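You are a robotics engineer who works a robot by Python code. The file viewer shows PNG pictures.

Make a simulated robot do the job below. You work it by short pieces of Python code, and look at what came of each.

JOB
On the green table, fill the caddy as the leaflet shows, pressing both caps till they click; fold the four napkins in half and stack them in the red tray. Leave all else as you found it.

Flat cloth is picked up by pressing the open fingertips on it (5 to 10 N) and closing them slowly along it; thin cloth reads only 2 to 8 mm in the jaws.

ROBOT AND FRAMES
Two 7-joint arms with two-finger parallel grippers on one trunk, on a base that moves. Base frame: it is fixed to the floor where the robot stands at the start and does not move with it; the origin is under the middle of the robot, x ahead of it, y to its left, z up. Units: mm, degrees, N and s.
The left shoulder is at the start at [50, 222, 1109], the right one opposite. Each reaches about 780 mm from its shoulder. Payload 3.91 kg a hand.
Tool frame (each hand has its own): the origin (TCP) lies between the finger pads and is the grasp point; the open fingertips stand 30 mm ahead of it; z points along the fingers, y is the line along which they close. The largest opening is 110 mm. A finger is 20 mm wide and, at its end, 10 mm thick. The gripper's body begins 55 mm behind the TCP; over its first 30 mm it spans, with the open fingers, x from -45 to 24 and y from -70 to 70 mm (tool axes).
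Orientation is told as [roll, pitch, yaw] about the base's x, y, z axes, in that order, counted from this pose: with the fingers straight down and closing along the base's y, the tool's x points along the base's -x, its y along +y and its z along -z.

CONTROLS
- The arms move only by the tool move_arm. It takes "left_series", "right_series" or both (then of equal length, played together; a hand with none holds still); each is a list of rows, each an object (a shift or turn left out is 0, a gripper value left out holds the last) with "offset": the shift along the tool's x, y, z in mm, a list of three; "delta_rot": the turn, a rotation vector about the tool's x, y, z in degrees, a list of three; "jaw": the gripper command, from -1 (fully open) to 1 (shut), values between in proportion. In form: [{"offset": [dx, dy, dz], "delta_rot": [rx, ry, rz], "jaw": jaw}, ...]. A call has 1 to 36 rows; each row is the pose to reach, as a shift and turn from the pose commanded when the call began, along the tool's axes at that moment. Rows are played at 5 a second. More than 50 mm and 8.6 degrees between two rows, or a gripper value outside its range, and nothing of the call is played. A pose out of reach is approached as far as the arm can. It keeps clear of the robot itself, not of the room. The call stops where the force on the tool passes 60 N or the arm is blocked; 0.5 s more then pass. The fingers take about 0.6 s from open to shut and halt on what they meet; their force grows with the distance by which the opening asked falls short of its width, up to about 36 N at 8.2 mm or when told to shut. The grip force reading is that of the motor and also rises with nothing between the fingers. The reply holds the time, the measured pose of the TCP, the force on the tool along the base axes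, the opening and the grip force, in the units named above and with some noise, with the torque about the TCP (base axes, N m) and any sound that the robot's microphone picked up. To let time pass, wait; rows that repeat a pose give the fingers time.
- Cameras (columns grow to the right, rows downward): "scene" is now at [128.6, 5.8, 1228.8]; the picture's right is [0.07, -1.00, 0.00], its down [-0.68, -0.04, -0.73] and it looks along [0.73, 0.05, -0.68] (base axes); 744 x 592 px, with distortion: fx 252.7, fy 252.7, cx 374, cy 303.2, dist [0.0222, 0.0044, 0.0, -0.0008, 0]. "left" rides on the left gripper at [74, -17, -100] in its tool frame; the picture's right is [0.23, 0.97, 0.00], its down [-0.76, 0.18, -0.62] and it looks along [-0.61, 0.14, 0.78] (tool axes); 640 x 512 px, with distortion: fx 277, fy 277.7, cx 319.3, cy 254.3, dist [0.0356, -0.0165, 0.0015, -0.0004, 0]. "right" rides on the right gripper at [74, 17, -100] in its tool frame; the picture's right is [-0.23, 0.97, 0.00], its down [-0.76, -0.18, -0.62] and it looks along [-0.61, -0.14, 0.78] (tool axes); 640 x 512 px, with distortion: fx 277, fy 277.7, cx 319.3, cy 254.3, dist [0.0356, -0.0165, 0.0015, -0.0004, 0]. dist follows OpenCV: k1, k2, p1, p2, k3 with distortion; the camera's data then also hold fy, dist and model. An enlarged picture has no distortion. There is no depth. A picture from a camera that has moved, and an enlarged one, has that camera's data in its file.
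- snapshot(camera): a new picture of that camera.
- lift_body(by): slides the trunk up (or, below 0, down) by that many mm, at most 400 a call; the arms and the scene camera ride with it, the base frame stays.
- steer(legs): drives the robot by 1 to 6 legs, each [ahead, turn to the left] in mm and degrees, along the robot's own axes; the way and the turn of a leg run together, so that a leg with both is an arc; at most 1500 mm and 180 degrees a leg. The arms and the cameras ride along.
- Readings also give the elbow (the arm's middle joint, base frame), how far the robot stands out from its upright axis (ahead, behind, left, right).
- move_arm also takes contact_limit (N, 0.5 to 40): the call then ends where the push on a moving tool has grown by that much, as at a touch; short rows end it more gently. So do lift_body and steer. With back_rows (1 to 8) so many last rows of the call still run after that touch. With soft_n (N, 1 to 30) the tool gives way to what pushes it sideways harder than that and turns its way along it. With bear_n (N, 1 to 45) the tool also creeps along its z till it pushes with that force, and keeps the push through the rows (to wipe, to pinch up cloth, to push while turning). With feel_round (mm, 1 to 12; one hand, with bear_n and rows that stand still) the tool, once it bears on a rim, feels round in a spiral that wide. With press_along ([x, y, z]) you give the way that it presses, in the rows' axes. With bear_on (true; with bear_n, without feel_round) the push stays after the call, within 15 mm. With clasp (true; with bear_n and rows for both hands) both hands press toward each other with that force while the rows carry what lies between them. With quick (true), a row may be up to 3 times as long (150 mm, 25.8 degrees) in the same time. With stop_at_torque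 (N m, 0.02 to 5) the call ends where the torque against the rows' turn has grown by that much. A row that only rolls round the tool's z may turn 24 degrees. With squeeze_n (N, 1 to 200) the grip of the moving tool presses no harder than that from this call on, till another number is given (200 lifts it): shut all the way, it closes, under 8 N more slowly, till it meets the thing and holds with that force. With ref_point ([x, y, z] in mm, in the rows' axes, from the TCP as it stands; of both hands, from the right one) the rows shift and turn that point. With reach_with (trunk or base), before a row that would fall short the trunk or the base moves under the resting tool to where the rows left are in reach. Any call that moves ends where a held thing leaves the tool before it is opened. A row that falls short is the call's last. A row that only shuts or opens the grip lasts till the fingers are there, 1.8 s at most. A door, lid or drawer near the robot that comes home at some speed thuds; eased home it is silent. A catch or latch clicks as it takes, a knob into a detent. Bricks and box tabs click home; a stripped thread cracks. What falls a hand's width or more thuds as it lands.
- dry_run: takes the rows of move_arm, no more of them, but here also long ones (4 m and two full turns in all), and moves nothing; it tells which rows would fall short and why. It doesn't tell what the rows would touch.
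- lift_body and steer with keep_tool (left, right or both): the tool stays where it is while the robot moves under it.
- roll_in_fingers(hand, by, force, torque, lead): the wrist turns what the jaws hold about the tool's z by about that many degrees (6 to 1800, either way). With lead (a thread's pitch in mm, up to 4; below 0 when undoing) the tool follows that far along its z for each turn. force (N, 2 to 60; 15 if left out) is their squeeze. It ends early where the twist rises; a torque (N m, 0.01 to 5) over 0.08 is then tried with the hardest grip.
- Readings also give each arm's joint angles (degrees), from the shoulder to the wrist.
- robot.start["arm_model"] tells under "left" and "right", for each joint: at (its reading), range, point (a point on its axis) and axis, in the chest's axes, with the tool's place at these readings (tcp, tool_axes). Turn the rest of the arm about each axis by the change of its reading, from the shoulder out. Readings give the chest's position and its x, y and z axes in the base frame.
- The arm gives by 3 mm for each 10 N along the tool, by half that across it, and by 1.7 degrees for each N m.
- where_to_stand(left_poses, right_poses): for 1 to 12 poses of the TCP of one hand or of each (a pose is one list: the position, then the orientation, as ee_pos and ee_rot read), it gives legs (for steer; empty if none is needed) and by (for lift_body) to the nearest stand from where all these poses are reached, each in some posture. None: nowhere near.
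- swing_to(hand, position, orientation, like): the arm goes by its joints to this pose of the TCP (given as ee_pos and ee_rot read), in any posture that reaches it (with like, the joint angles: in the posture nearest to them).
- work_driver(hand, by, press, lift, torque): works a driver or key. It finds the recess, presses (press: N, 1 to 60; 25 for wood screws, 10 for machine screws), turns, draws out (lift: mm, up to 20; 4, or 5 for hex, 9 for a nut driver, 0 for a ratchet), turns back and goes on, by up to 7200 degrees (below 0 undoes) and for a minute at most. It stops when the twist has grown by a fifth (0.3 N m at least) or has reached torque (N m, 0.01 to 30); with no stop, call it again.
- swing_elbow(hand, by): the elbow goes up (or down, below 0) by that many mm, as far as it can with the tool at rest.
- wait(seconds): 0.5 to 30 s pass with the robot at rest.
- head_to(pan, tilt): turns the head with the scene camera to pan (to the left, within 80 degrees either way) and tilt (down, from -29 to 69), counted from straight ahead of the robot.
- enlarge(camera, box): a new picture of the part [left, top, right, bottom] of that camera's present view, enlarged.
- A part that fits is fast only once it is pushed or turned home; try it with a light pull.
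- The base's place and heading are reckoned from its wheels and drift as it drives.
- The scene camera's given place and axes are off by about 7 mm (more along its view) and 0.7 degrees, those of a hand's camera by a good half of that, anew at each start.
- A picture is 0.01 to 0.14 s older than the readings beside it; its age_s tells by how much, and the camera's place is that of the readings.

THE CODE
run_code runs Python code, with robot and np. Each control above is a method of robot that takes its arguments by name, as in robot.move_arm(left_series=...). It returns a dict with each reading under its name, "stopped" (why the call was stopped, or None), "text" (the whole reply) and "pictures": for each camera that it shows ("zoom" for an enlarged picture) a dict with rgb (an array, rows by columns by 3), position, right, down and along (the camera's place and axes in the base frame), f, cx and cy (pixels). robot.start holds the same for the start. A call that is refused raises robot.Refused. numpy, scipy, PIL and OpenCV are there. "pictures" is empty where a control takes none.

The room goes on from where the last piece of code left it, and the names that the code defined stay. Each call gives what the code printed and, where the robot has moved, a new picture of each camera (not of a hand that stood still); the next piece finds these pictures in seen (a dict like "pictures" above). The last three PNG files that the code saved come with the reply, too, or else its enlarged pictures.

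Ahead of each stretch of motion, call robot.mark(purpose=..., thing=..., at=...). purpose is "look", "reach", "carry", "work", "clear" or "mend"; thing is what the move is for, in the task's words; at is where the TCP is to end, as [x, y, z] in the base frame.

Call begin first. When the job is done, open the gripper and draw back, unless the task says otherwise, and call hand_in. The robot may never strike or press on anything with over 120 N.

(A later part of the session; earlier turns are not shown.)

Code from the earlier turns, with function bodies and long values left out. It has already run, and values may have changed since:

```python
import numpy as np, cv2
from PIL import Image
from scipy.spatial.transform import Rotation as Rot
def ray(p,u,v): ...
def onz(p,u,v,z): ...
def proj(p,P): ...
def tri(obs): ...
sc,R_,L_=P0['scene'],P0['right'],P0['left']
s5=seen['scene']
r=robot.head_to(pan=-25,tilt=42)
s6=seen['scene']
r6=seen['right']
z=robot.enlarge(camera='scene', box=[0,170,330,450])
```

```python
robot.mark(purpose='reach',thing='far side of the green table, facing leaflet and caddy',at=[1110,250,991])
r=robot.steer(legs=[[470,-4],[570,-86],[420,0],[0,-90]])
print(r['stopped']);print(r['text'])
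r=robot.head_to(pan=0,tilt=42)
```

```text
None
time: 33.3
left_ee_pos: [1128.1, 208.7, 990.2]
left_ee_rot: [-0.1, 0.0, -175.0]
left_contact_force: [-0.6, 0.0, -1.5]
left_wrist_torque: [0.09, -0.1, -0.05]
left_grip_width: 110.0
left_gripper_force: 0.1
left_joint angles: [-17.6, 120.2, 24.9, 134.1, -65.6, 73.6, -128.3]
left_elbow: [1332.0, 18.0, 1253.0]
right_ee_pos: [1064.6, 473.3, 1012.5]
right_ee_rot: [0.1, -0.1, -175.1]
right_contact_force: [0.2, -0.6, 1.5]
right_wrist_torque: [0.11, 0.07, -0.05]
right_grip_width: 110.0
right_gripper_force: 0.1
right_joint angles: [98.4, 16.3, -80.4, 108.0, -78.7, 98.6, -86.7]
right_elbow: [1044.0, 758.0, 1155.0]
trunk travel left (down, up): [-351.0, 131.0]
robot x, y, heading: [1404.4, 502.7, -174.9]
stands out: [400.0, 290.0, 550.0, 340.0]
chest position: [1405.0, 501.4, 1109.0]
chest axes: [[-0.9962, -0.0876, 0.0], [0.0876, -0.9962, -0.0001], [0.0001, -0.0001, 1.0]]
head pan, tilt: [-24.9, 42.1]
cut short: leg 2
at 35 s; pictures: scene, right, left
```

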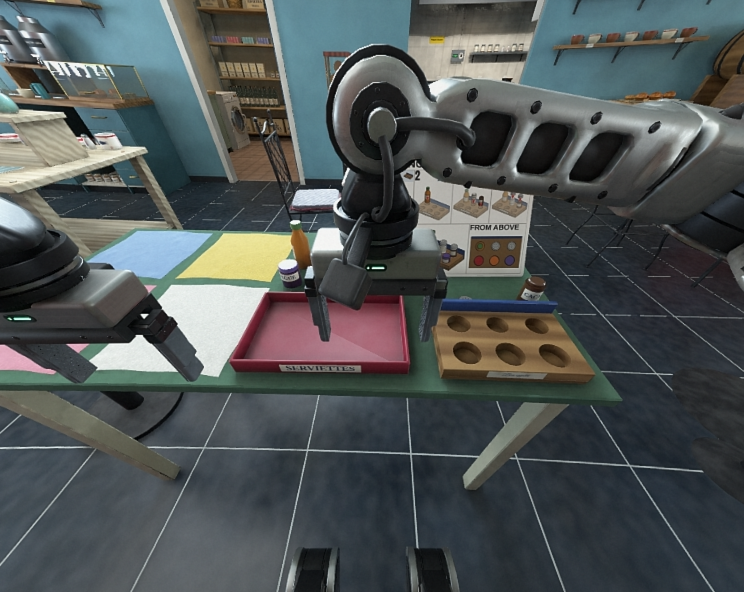

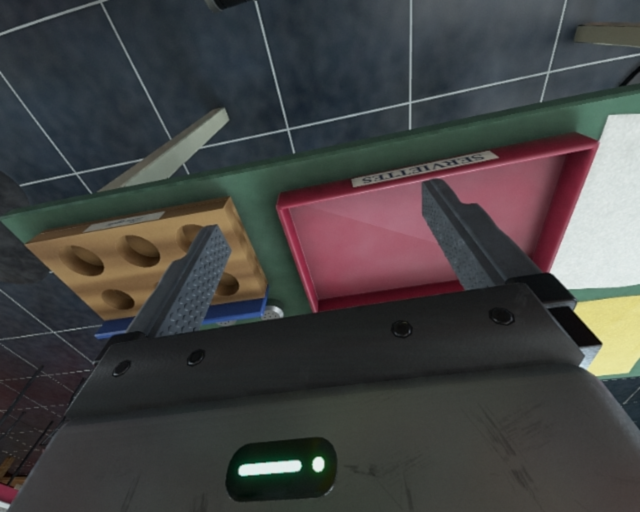

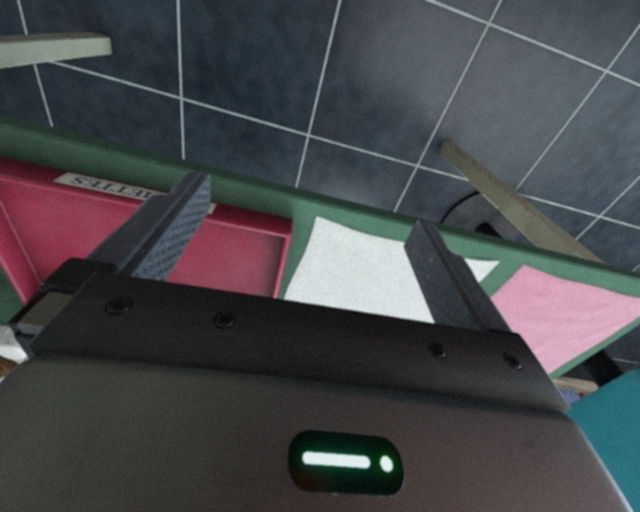

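```python
R0=np.diag([-1.,1,-1])
def rpy2R(rpy): return Rot.from_euler('xyz',rpy,degrees=True).as_matrix()@R0
def R2rpy(R): return Rot.from_matrix(R@R0).as_euler('xyz',degrees=True)
ST={'r':r}
def upd(r):
    ST['r']=r; return r
def pose(h):
    r=ST['r']; return np.array(r[h+'_ee_pos'],float), rpy2R(r[h+'_ee_rot'])
def chest():
    r=ST['r']; return np.array(r['chest position'],float), np.array(r['chest axes'],float).T
def hd(): 
    c,A=chest(); return np.degrees(np.arctan2(A[1,0],A[0,0]))
def Rz(a): return Rot.from_euler('z',a,degrees=True).as_matrix()
def L2B(p):
    c,A=chest(); return Rz(hd())@np.array(p,float)+np.array([c[0],c[1],0])
def B2L(p):
    c,A=chest(); return Rz(-hd())@(np.array(p,float)-np.array([c[0],c[1],0]))
def RL(roll=0,pitch=0,yaw=0): return Rz(hd())@rpy2R([roll,pitch,yaw])
def jawfor(w): return float(np.clip(1-2*w/110,-1,1))
def mkrows(h,poses,p0=None,R_0=None):
    if p0 is None: p0,R_0=pose(h)
    rows=[]
    for q in poses:
        p,R=q[0],q[1]
        row={'offset':[float(x) for x in R_0.T@(np.array(p)-p0)],'delta_rot':[float(x) for x in Rot.from_matrix(R_0.T@R).as_rotvec(degrees=True)]}
        if len(q)>2 and q[2] is not None: row['jaw']=float(q[2])
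        rows.append(row)
    return rows
def slerp(Ra,Rb,t): return Ra@Rot.from_rotvec(Rot.from_matrix(Ra.T@Rb).as_rotvec()*t).as_matrix()
def ang(Ra,Rb): return np.degrees(Rot.from_matrix(Ra.T@Rb).magnitude())
def show(r,hands=('left','right')):
    print('t',r['time'],'stopped:',r['stopped'])
    for h in hands:
        print(h,'pos',np.array(r[h+'_ee_pos']),'rot',np.array(r[h+'_ee_rot']),'F',np.array(r[h+'_contact_force']),'T',r[h+'_wrist_torque'],'w',r[h+'_grip_width'],'gf',r[h+'_gripper_force'],'q',r[h+'_joint angles'],'elb',r[h+'_elbow'])
    known=('time','left_','right_','trunk','robot x','stands','chest','head')
    for l in r['text'].split('\n'):
        if not l.startswith(known): print('>>',l)
    print('chest',r['chest position'],'hd',round(hd(),1))
AM=robot.start['arm_model']
def fk(h,q):
    m=AM[h]; T=np.eye(4); pts=[]
    for i in range(7):
        a=np.array(m['axis'][i],float);a/=np.linalg.norm(a);p=np.array(m['point'][i],float)
        pts.append(T[:3,:3]@p+T[:3,3])
        Ri=Rot.from_rotvec(a*np.radians(q[i]-m['at'][i])).as_matrix()
        Ti=np.eye(4);Ti[:3,:3]=Ri;Ti[:3,3]=p-Ri@p
        T=T@Ti
    return T[:3,:3]@np.array(m['tcp'])+T[:3,3], T[:3,:3]@np.array(m['tool_axes']).T, pts
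from scipy.optimize import least_squares
def ik(h,p,R,q0,elbow=None,we=0.05):
    lo,hi=np.array(AM[h]['range']).T
    def f(q):
        pp,RR,pts=fk(h,q)
        e=[pp-p,Rot.from_matrix(R.T@RR).as_rotvec()*300]
        e.append((pts[3]-elbow)*we if elbow is not None else (q-q0)*0.02)
        return np.concatenate(e)
    s=least_squares(f,np.clip(q0,lo+2.1,hi-2.1),bounds=(lo+2,hi-2))
    pp,RR,pts=fk(h,s.x)
    return s.x,np.linalg.norm(pp-p),ang(RR,R),pts[3]
for h in ('left','right'):
    print(fk(h,r[h+'_joint angles'])[0], B2L(r[h+'_ee_pos']))
s7=seen['scene']
print('edge',[B2L(onz(s7,u,v,800)) for u,v in [(0,386),(300,390),(622,400),(135,230)]])
print('leg',B2L(onz(s7,470,488,0)),B2L(onz(s7,176,478,0)))
print(robot.dry_run(right_series=mkrows('right',[(L2B([290,-320,1012]),RL())]))['text'])
for e in ([100,-480,-60],[20,-480,-100],[150,-450,50]):
    print(ik('right',np.array([290,-320,-220.]),R0,np.array(r['right_joint angles']),np.array(e)))
    print(ik('left',np.array([290,320,-220.]),R0,np.array(r['left_joint angles']),np.array(e)*[1,-1,1]))
```

```text
[ 301.5  267.3 -119. ] [301.6 267.3 990.3]
[341.6  -2.  -96.4] [ 341.5   -1.9 1012.5]
edge [array([387.8, 664.1, 800. ]), array([369.1, 134.9, 800. ]), array([ 352.6, -435.4,  800. ]), array([1002.1,  859. ,  800. ])]
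leg [ 394.7 -383.3    0. ] [438.4 799.7   0. ]
every row is in reach
(array([   6.4,   77.1,   -8.1,  135.1, -100.2,   98. , -134. ]), np.float64(0.08010755138589429), np.float64(0.009611939491164151), array([  77.4, -511.7,  -66.4]))
(array([ -64. ,   92.9,   56.2,  135.1,  -94.7,   83.6, -132.2]), np.float64(0.03163658404993459), np.float64(0.003665682309566448), array([ 83.2, 518.6,   3.8]))
(array([   3.7,   69. ,   -1.8,  135.1, -103.7,  106.2, -135.8]), np.float64(0.1722692872982672), np.float64(0.02010904566708864), array([  76.9, -499.8, -105.8]))
(array([ -64. ,   92.7,   56.2,  135.1,  -94.7,   83.6, -132.2]), np.float64(0.36043171835500404), np.float64(0.04353587598284535), array([ 82.5, 518.7,   3.5]))
(array([ 136.4,   85.7, -145. ,  135. ,  -93.9,   81.7, -131.9]), np.float64(0.41102141404117676), np.float64(0.04956513710068016), array([  85.3, -518.1,   13.3]))
(array([ -18.8,  108. ,    4. ,  135. ,  -88.6,   67.1, -131.6]), np.float64(0.19593957893402092), np.float64(0.021854321177649686), array([ 98.9, 504.9,  81.7]))
at 35 s; pictures: scene
```

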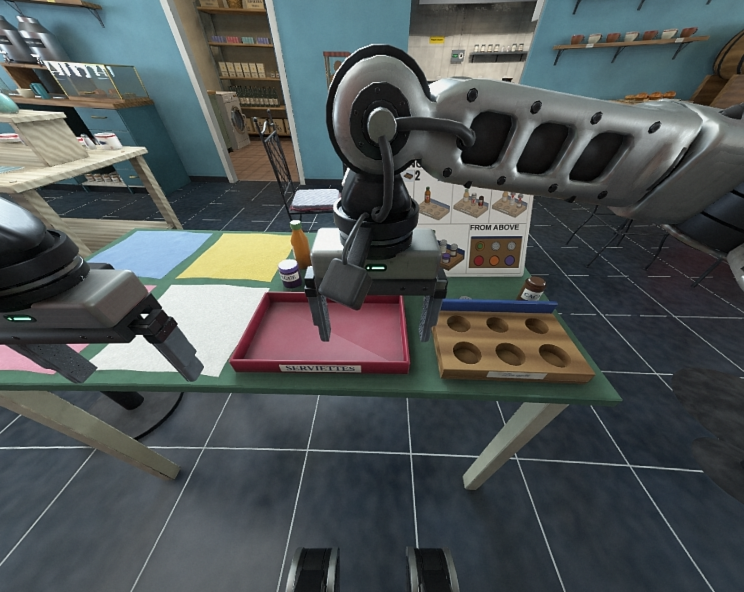

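```python
tgt=L2B([300,-350,1010])
robot.mark(purpose='look',thing='leaflet',at=tgt.tolist())
r=upd(robot.lift_body(by=120,keep_tool='both'));show(r)
r=upd(robot.swing_to(hand='right',position=tgt.tolist(),orientation=R2rpy(RL()).tolist(),like=[6,77,-8,133,-100,98,-134]));show(r)
```

```text
t 36.9 stopped: None
left pos [1128.   208.8  989.3] rot [  -0.1    0.  -175. ] F [-2.2 -0.1 -1. ] T [0.01, -0.23, -0.09] w 110.0 gf 0.1 q [-39.8, 124.1, 19.1, 135.3, -88.4, 54.1, -117.8] elb [1272.0, 23.0, 1347.0]
right pos [1064.2  473.2 1011.7] rot [   0.1   -0.1 -175.1] F [-0.6 -0.2  0.2] T [0.16, -0.02, -0.24] w 110.0 gf 0.0 q [86.9, 17.1, -91.9, 110.6, -93.9, 88.3, -86.2] elb [1041.0, 761.0, 1211.0]
chest [1405.0, 501.5, 1227.1] hd -175.0
t 39.9 stopped: None
left pos [1128.1  208.9  990.1] rot [  -0.1    0.  -175. ] F [-1.6 -0.5 -0.7] T [0.04, -0.25, -0.08] w 110.0 gf 0.1 q [-40.1, 124.2, 19.1, 135.2, -88.7, 53.9, -117.7] elb [1271.0, 23.0, 1349.0]
right pos [1076.   824.1 1009.8] rot [   0.    -0.1 -175. ] F [-0.9  0.4  0.6] T [-0.13, -0.04, -0.23] w 110.0 gf 0.1 q [13.4, 91.5, -20.8, 130.5, -93.8, 83.3, -139.7] elb [1292.0, 1013.0, 1234.0]
chest [1405.1, 501.4, 1229.1] hd -175.0
at 40 s; pictures: scene, right
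```

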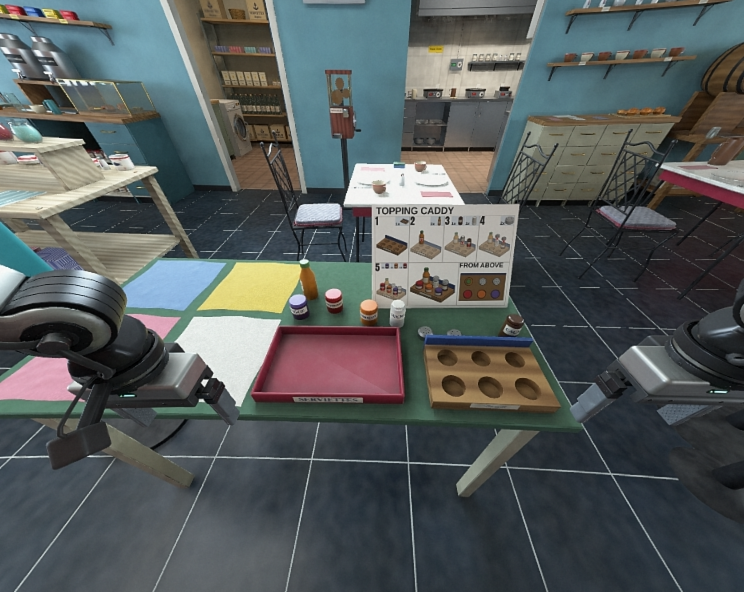

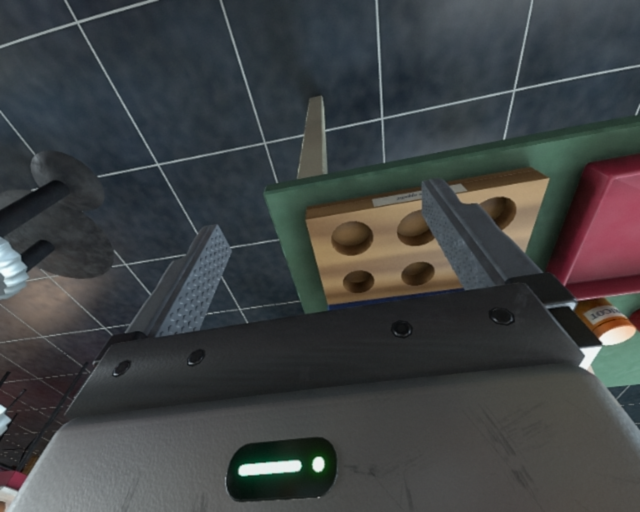

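```python
s8=seen['scene'];r8=seen['right']
def zoom(cam,box,name):
    z=robot.enlarge(camera=cam,box=box)['pictures']['zoom']; Image.fromarray(z['rgb']).save(name); return z
za=zoom('scene',[365,198,525,315],'a.png')
zb=zoom('scene',[405,300,570,420],'b.png')
zc=zoom('scene',[280,250,420,345],'c.png')
```

```text
at 40 s; pictures: a.png, b.png, c.png
```

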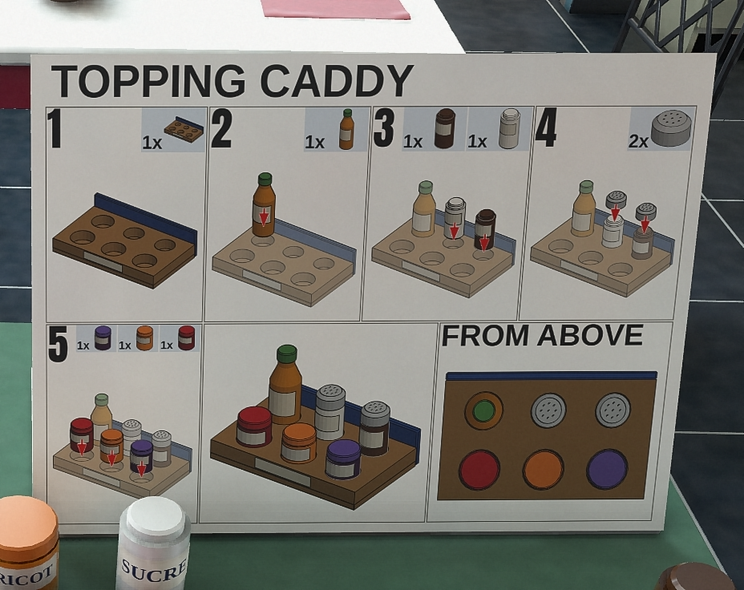

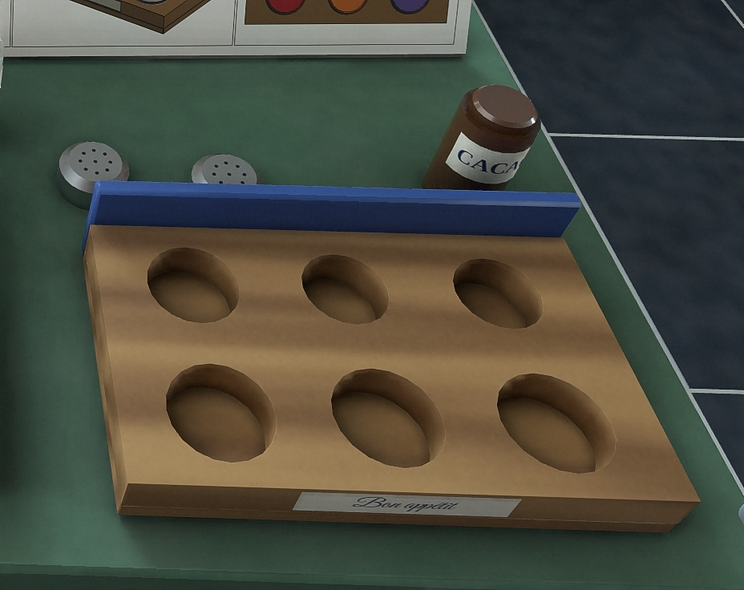

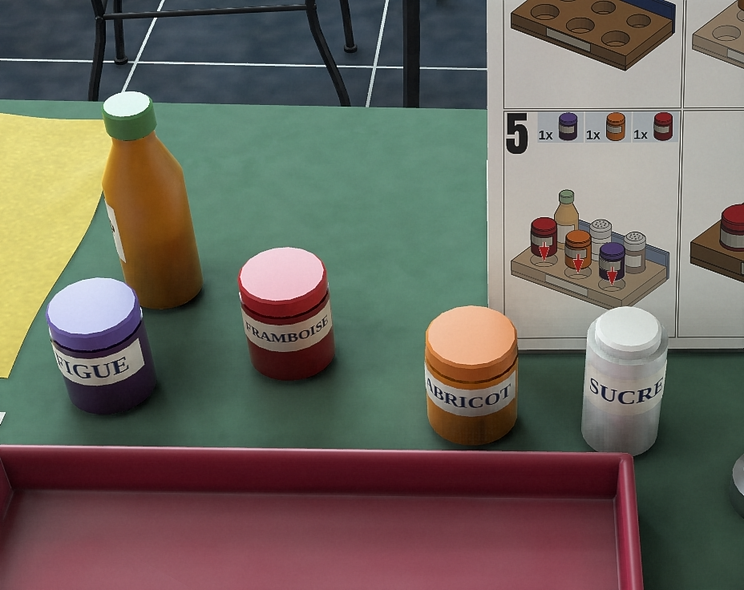

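```python
zoom('scene',[440,215,520,270],'a.png')
zoom('scene',[405,260,510,310],'b.png')
zoom('scene',[370,215,450,310],'c.png')
```

```text
at 40 s; pictures: a.png, b.png, c.png
```

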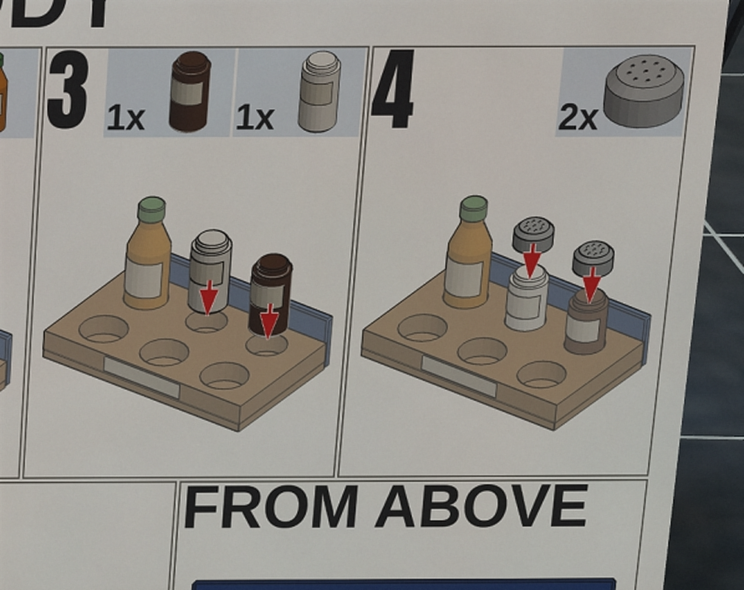

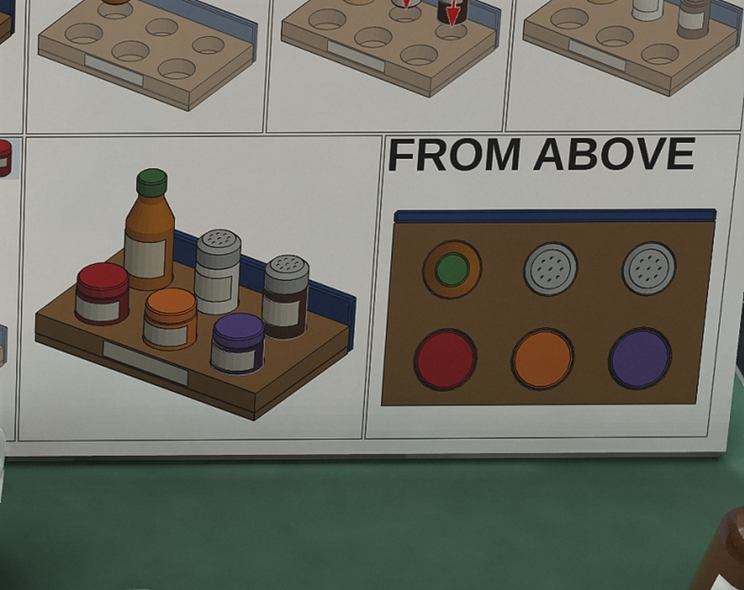

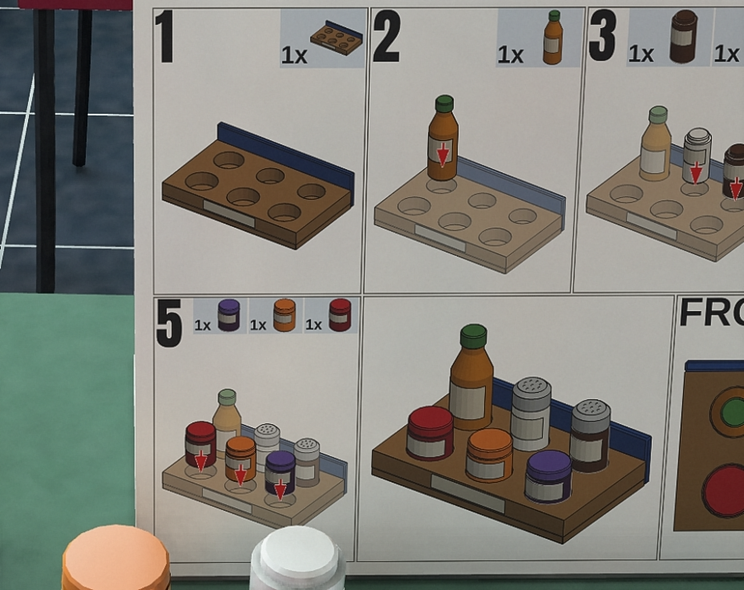

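```python
zr=zoom('right',[255,140,560,330],'a.png')
zr2=zoom('right',[520,270,640,380],'b.png')
zt=zoom('scene',[240,300,600,440],'c.png')
```

```text
at 40 s; pictures: a.png, b.png, c.png
```

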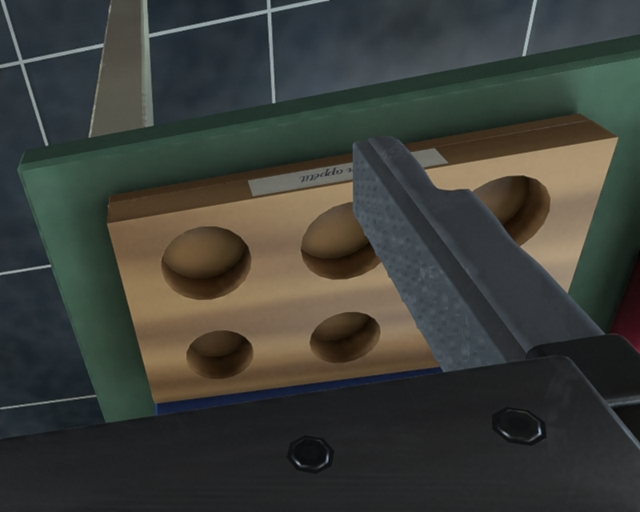

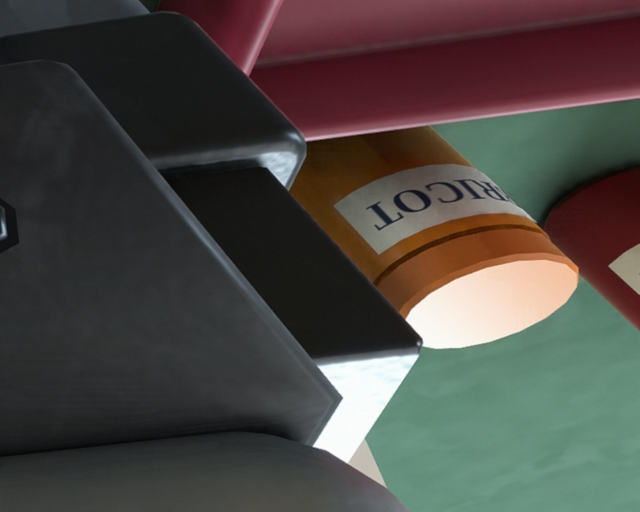

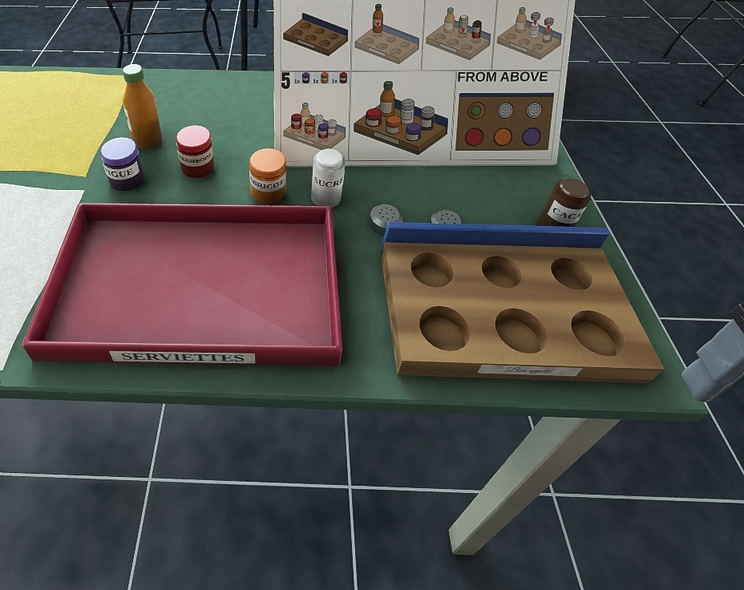

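```python
def T2(*obs):
    P,e=tri(list(obs)); return B2L(P),e
print('caddy FR top',T2((zb,700,501),(zr,108,224)))
print('caddy FL top',T2((zb,128,483),(zr,618,137)))
print('caddy FR bot',T2((zb,672,531),(zr,108,197)))
print('caddy FL bot',T2((zb,119,515),(zr,578,114)))
print('caddy BR top',T2((zb,563,238),(zr,155,403)))
print('hFR',T2((zb,557,423),(zr,206,262)))
print('hBR',T2((zb,498,293),(zr,220,354)))
print('hBM',T2((zb,345,289),(zr,345,337)))
print('tab corner',T2((zt,711,412),(zr,18,166)))
print('orange top',T2((zc,472,336),(zr2,490,303)))
for z in (795,800):
  print(z)
  for n,(p,u,v) in dict(bottle=(zc,165,283),purple=(zc,112,383),red=(zc,292,350),orange=(zc,473,413),sugar=(zc,620,426),cap1=(zb,93,185),standL=(za,35,533),standR=(za,665,531),trayFL=(zt,31,362),trayFR=(zt,341,365),tabL=(zt,0,384),tabR=(zt,711,412)).items(): print(n,B2L(onz(p,u,v,z)))
```

```text
caddy FR top (array([ 380. , -383.9,  842.6]), [2.5, 2.5])
caddy FL top (array([ 394.8, -127.7,  831.8]), [2.8, 2.8])
caddy FR bot (array([ 380.3, -385.3,  812.5]), [2.7, 2.7])
caddy FL bot (array([ 395.3, -128.4,  799.4]), [3.2, 3.2])
caddy BR top (array([ 528.4, -389.9,  840.9]), [0.5, 0.5])
hFR (array([ 419.1, -337.6,  840. ]), [1.5, 1.5])
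hBR (array([ 493.5, -340.2,  839.4]), [0.7, 0.7])
hBM (array([ 499. , -261.7,  836.3]), [1.2, 1.2])
tab corner (array([ 350.5, -428.5,  812.7]), [2.6, 2.6])
orange top (array([665.8,  12.9, 859.9]), [0.7, 0.7])
795
bottle [785.9 211.5 795. ]
purple [695.  226.1 795. ]
red [723.2 123.4 795. ]
orange [670.1  13.5 795. ]
sugar [659.6 -70.2 795. ]
cap1 [ 605.8 -148.3  795. ]
standL [724.5   3.5 795. ]
standR [ 725.8 -430.6  795. ]
trayFL [409.3 270.1 795. ]
trayFR [405.3 -68.8 795. ]
tabL [385.  294.6 795. ]
tabR [ 354.9 -441.6  795. ]
800
bottle [780.  209.6 800. ]
purple [689.9 224.  800. ]
red [717.8 122.3 800. ]
orange [665.2  13.4 800. ]
sugar [654.9 -69.6 800. ]
cap1 [ 601.5 -147.   800. ]
standL [719.1   3.4 800. ]
standR [ 720.4 -426.7  800. ]
trayFL [406.8 267.7 800. ]
trayFR [402.8 -68.1 800. ]
tabL [382.7 291.9 800. ]
tabR [ 352.9 -437.6  800. ]
at 40 s; pictures: none, as the robot has not moved
```

```python
H={}
def keep(tag):
    H[tag]={k:v for k,v in seen.items()}; H[tag]['r']=ST['r']
keep('t40')
print(tri([(sc,455,547),(R_,213,11)]),tri([(sc,414,545),(R_,250,1)]))
robot.mark(purpose='look',thing='room between trunk and table',at=pose('right')[0].tolist())
r=upd(robot.head_to(pan=0,tilt=62));show(r,())
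print(r['stands out'])
```

```text
(array([ 194.9, -179.3,  392.2]), [2.2, 2.2]) (array([194.5, -94.2, 388.2]), [8.6, 8.6])
t 41.1 stopped: None
chest [1405.0, 501.5, 1229.1] hd -175.0
[350.0, 290.0, 540.0, 580.0]
at 41 s; pictures: scene
```

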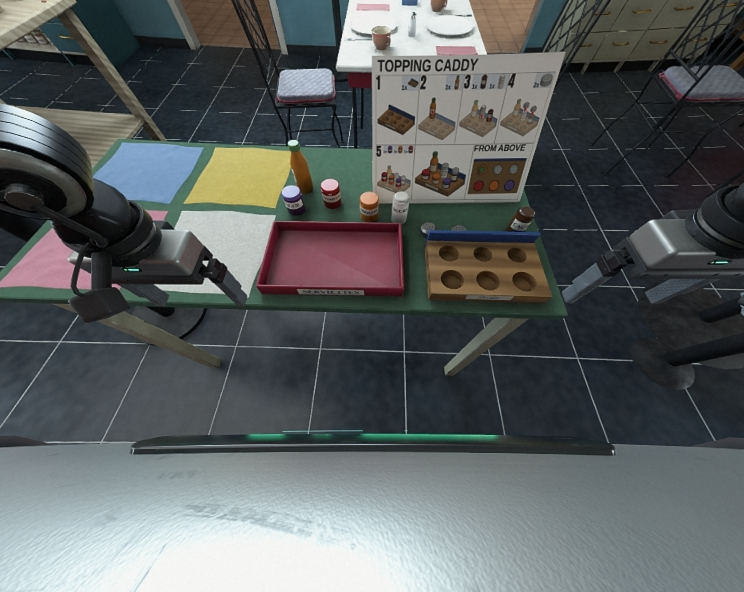

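```python
keep('t41')
print(B2L(seen['scene']['position']))
def PP(l,roll=0,pitch=0,yaw=0): return L2B(l).tolist()+R2rpy(RL(roll,pitch,yaw)).tolist()
lp=[PP([780,210,890],yaw=-60),PP([505,-180,960],yaw=20),PP([690,224,870]),PP([718,122,870]),PP([428,-178,890]),PP([420,-338,880]),PP([420,-338,930])]
rp=[PP([590,-385,880]),PP([495,-340,950]),PP([601,-147,835]),PP([595,-232,835]),PP([500,-260,930])]
w=robot.where_to_stand(left_poses=lp,right_poses=rp);print(w['text'])
w=robot.where_to_stand(left_poses=lp[:5],right_poses=rp+[PP([655,-70,880]),PP([665,13,870])]);print(w['text'])
w=robot.where_to_stand(left_poses=[PP([960,330,830])],right_poses=[PP([960,-100,830])]);print(w['text'])
```

```text
[ 108.2   -0.1 1322.8]
legs: [[0.0, -26.6], [167.7, 0.0], [0.0, 11.6]]
by: -100.0
legs: [[225.0, 0.0]]
by: -100.0
legs: [[0.0, 3.8], [1127.5, 0.0], [0.0, -3.8]]
by: 0.0
at 41 s; pictures: scene
```

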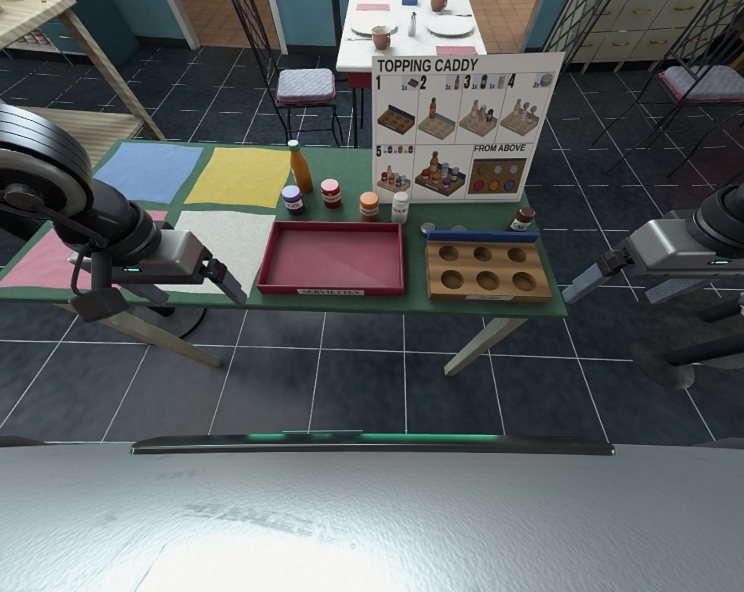

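```python
def cyl(p,ubot,vbot,top,wl,wr,z0=800):
    # nearest bottom rim pixel, top centre pixel, left/right silhouette pixels
    B=onz(p,ubot,vbot,z0); o=np.array(p['position'])
    _,d1=ray(p,*wl);_,d2=ray(p,*wr)
    a1=np.arctan2(d1[1],d1[0]);a2=np.arctan2(d2[1],d2[0]); da=abs((a1-a2+np.pi)%(2*np.pi)-np.pi)/2
    D0=np.linalg.norm((B-o)[:2]); rr=D0*np.sin(da)/(1-np.sin(da)); D=D0+rr
    _,dt=ray(p,*top); T=o+dt*D/np.linalg.norm(dt[:2])
    return B2L(T),round(2*rr,1),round(T[2]-z0,1)
print('bottle',cyl(zc,172,308,(127,104),(112,235),(197,240)))
print('purple',cyl(zc,117,413,(92,306),(58,375),(152,360)))
print('red',cyl(zc,295,378,(282,276),(243,335),(332,330)))
print('orange',cyl(zc,473,443,(471,336),(426,390),(518,390)))
print('sugar',cyl(zc,617,454,(628,327),(583,400),(663,400)))
z1=zoom('scene',[275,130,355,225],'a.png')
z2=zoom('scene',[350,175,450,245],'b.png')
z3=zoom('scene',[440,190,550,270],'c.png')
```

```text
bottle (array([779.1, 208.9, 933.3]), np.float64(48.9), np.float64(133.3))
purple (array([690.5, 224. , 859. ]), np.float64(52.3), np.float64(59.0))
red (array([719.4, 122.5, 856.4]), np.float64(51.9), np.float64(56.4))
orange (array([667.7,  13.9, 857.1]), np.float64(51.7), np.float64(57.1))
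sugar (array([655.2, -69.2, 874.8]), np.float64(43.9), np.float64(74.8))
at 41 s; pictures: a.png, b.png, c.png
```

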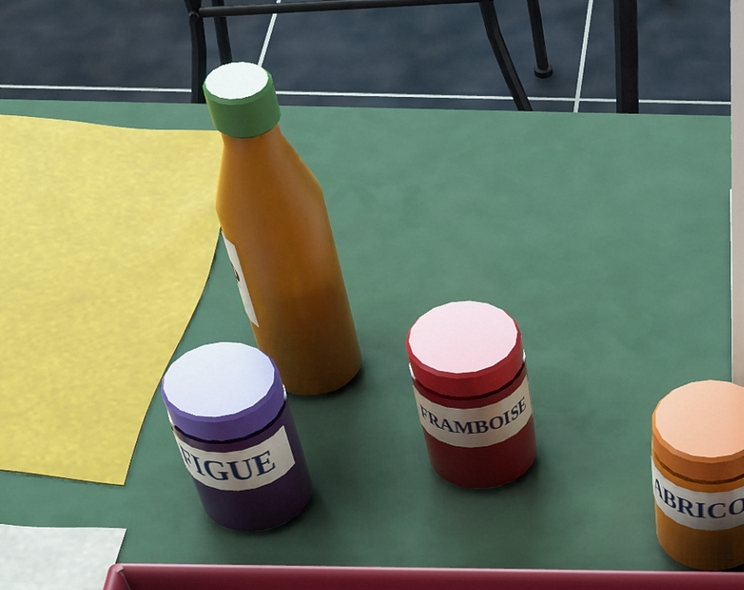

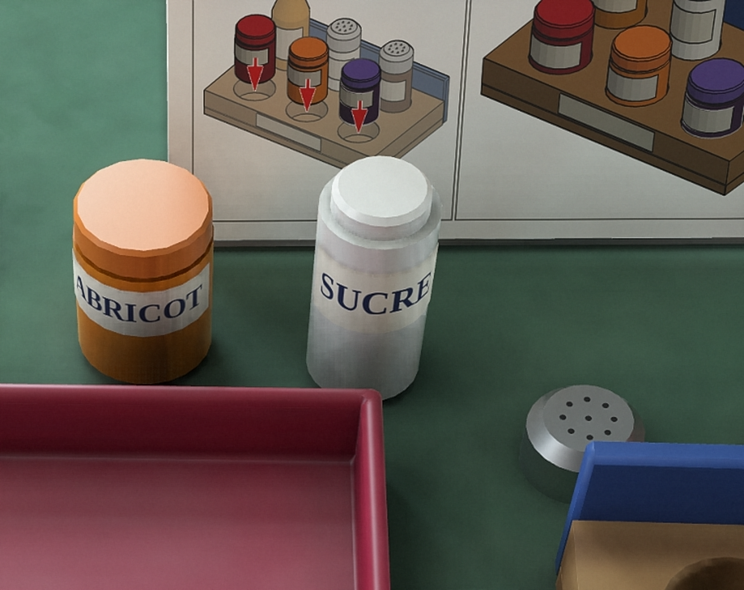

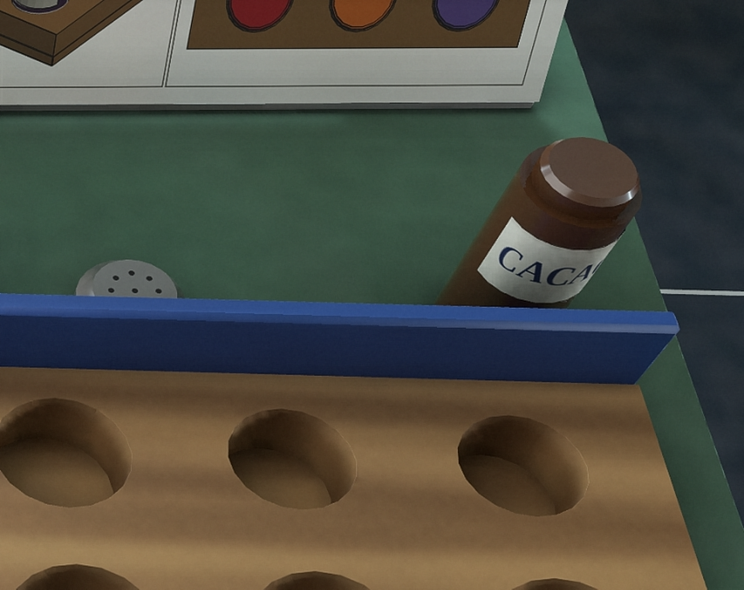

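```python
H['t41'].update(z1=z1,z2=z2,z3=z3,zc=zoom('scene',[415,220,565,320],'a.png'))
H['t40'].update(zb=zb,zc=zc,zt=zt,zr=zr,zr2=zr2)
OBJ={n:L2B(p) for n,p in dict(bottle=[779,209,800],purple=[690.5,224,800],red=[719,122.5,800],orange=[667,14,800],sugar=[655,-69,800]).items()}
HD0=hd()
robot.mark(purpose='reach',thing='syrup bottle',at=L2B([531,86,990]).tolist())
r=upd(robot.steer(legs=[[98,-50],[98,35]]));show(r)
for n,p in OBJ.items(): print(n,B2L(p))
```

```text
t 45.7 stopped: None
left pos [884.9 368.  990. ] rot [ -0.1   0.  170.1] F [-0.9 -1.1  0.4] T [0.09, -0.14, -0.01] w 110.0 gf 0.1 q [-40.1, 124.2, 19.1, 135.3, -88.7, 53.9, -117.6] elb [975.0, 152.0, 1349.0]
right pos [ 992.6  975.9 1009.4] rot [  0.1  -0.1 170. ] F [0.3 0.2 1.3] T [-0.21, 0.11, -0.24] w 110.0 gf 0.0 q [13.4, 91.2, -20.8, 130.3, -93.8, 83.5, -139.8] elb [1250.0, 1103.0, 1233.0]
chest [1227.7, 579.1, 1229.1] hd 170.1
bottle [510.7 448.7 800. ]
purple [421.3 440.4 800. ]
red [475.1 349.7 800. ]
orange [452.8 231.4 800. ]
sugar [462.6 148.1 800. ]
at 46 s; pictures: scene, right, left, a.png
```

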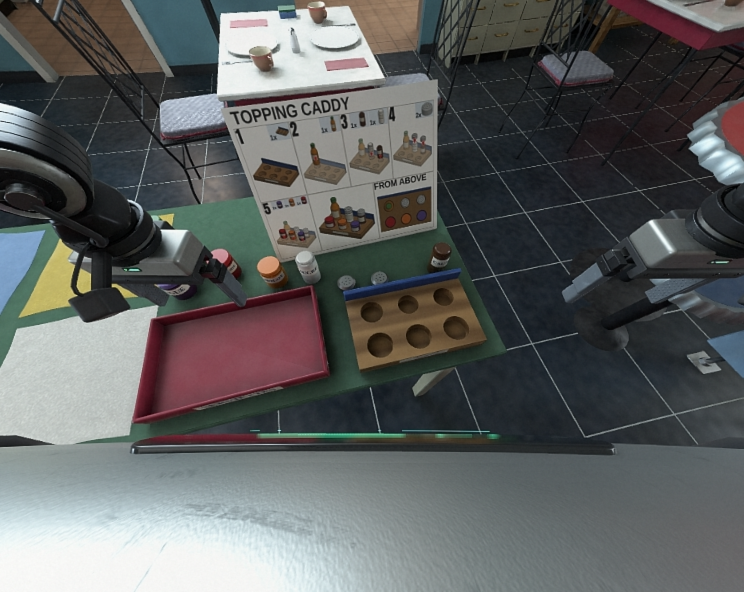

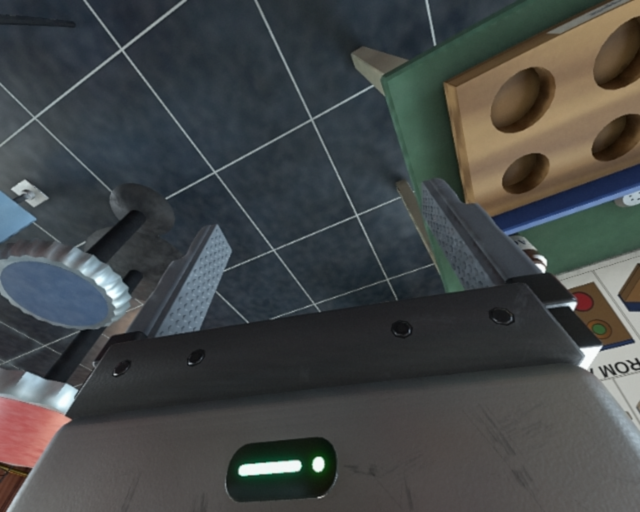

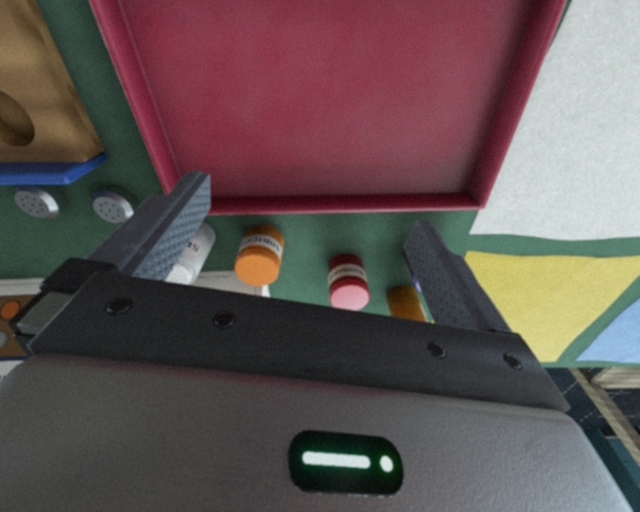

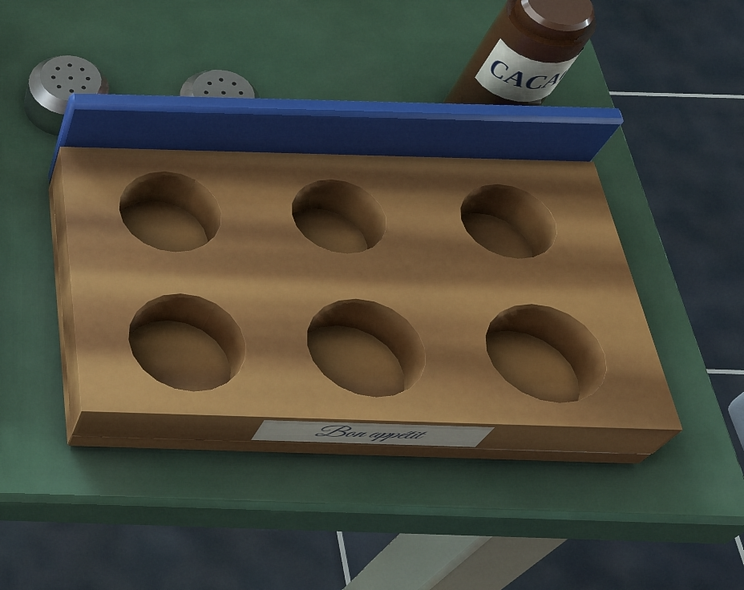

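```python
keep('t46')
A=H['t46']
A['zs']=zoom('scene',[330,235,500,380],'a.png')
A['zr']=zoom('right',[430,0,640,250],'b.png')
A['zl']=zoom('left',[0,70,220,270],'c.png')
```

```text
at 46 s; pictures: a.png, b.png, c.png
```

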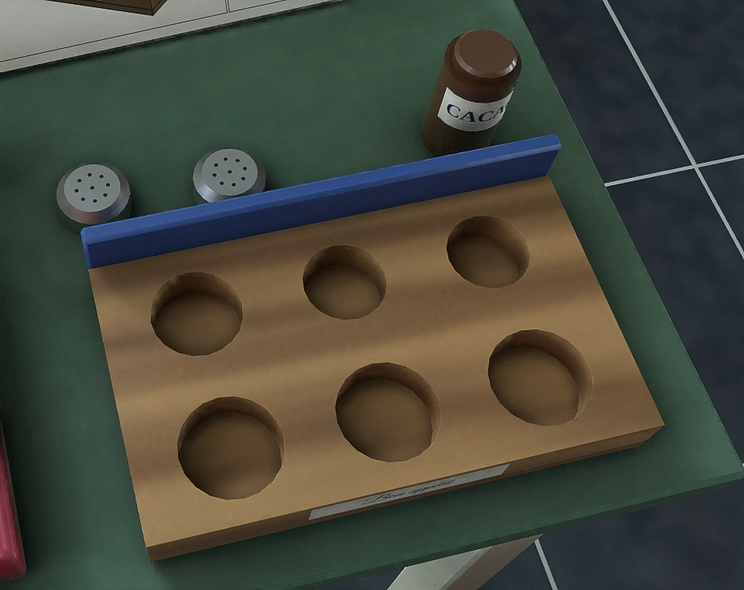

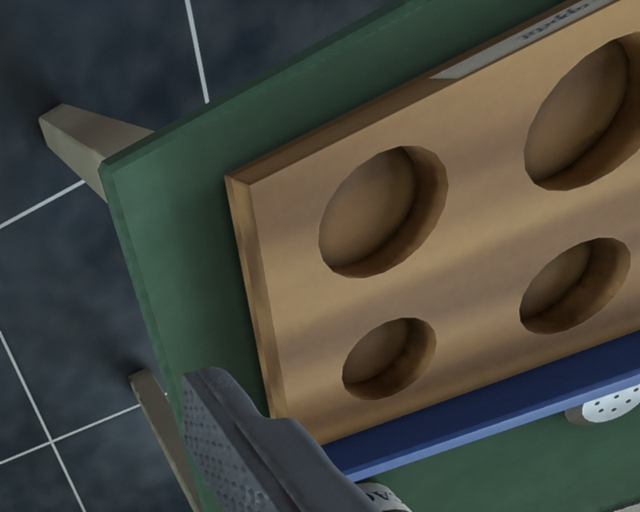

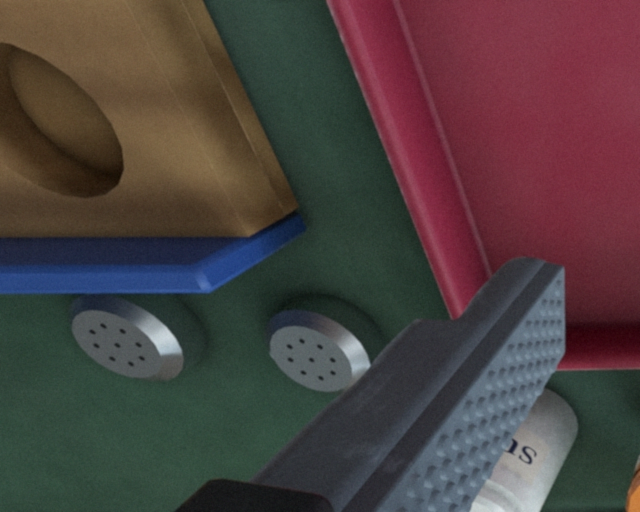

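```python
A['zs2']=zoom('scene',[150,220,340,340],'a.png')
A['zl2']=zoom('left',[220,190,500,350],'b.png')
A['zs3']=zoom('scene',[550,225,720,330],'c.png')
```

```text
at 46 s; pictures: a.png, b.png, c.png
```

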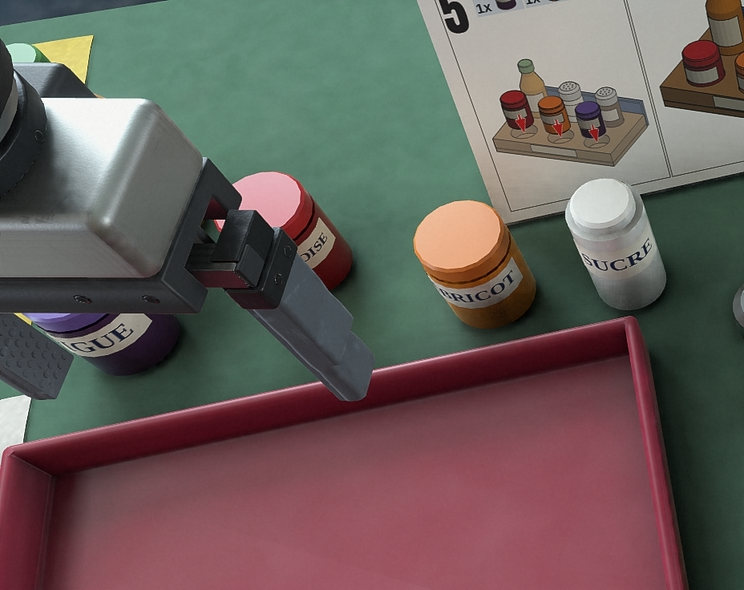

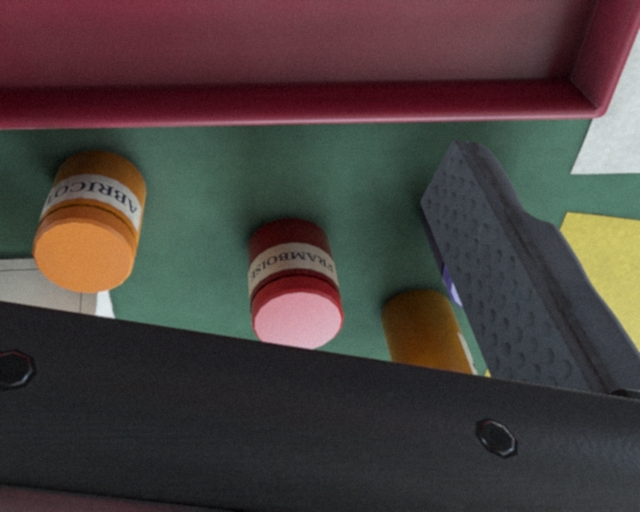

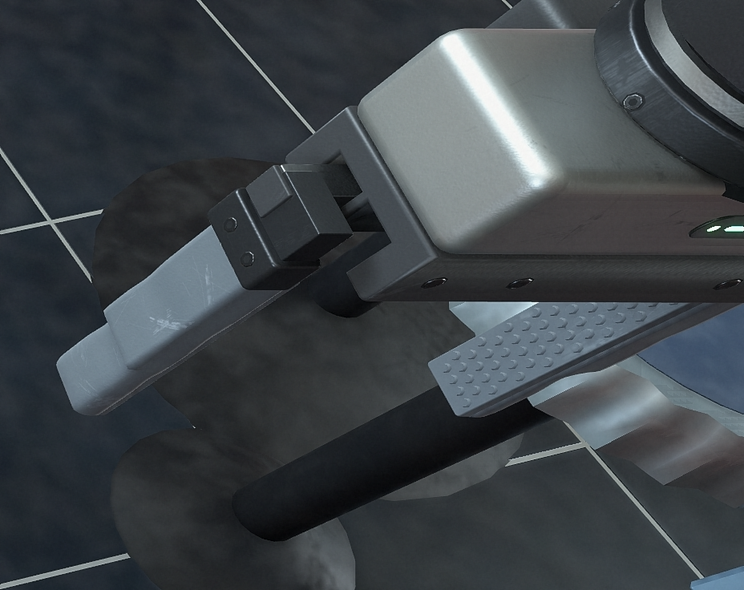

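```python
def mosaic(zs,name,cols=2):
    ims=[z['rgb'] for z in zs]
    h=max(i.shape[0] for i in ims);w=max(i.shape[1] for i in ims)
    rows=(len(ims)+cols-1)//cols
    M=np.zeros((rows*h,cols*w,3),np.uint8)
    for k,i in enumerate(ims): M[k//cols*h:k//cols*h+i.shape[0],k%cols*w:k%cols*w+i.shape[1]]=i
    Image.fromarray(M).save(name)
def Z(cam,box): return robot.enlarge(camera=cam,box=box)['pictures']['zoom']
def gam(z,g=0.6): return {'rgb':(255*(z['rgb']/255.)**g).astype(np.uint8)}
A['lf1']=Z('left',[150,150,260,238]);A['lf2']=Z('left',[370,200,480,288])
A['rf1']=Z('right',[160,205,270,293]);A['rf2']=Z('right',[380,160,490,248])
mosaic([gam(A[k]) for k in ('lf1','lf2','rf1','rf2')],'a.png')
A['ls1']=Z('left',[95,260,255,388]);A['ls2']=Z('left',[400,290,560,418])
A['rs1']=Z('right',[80,300,240,428]);A['rs2']=Z('right',[375,260,535,388])
mosaic([gam(A[k]) for k in ('ls1','ls2','rs1','rs2')],'b.png')
A['sl']=Z('scene',[120,240,250,330]);A['sr']=Z('scene',[625,240,744,330])
mosaic([gam(A[k]) for k in ('sl','sr')],'c.png')
```

```text
at 46 s; pictures: a.png, b.png, c.png
```

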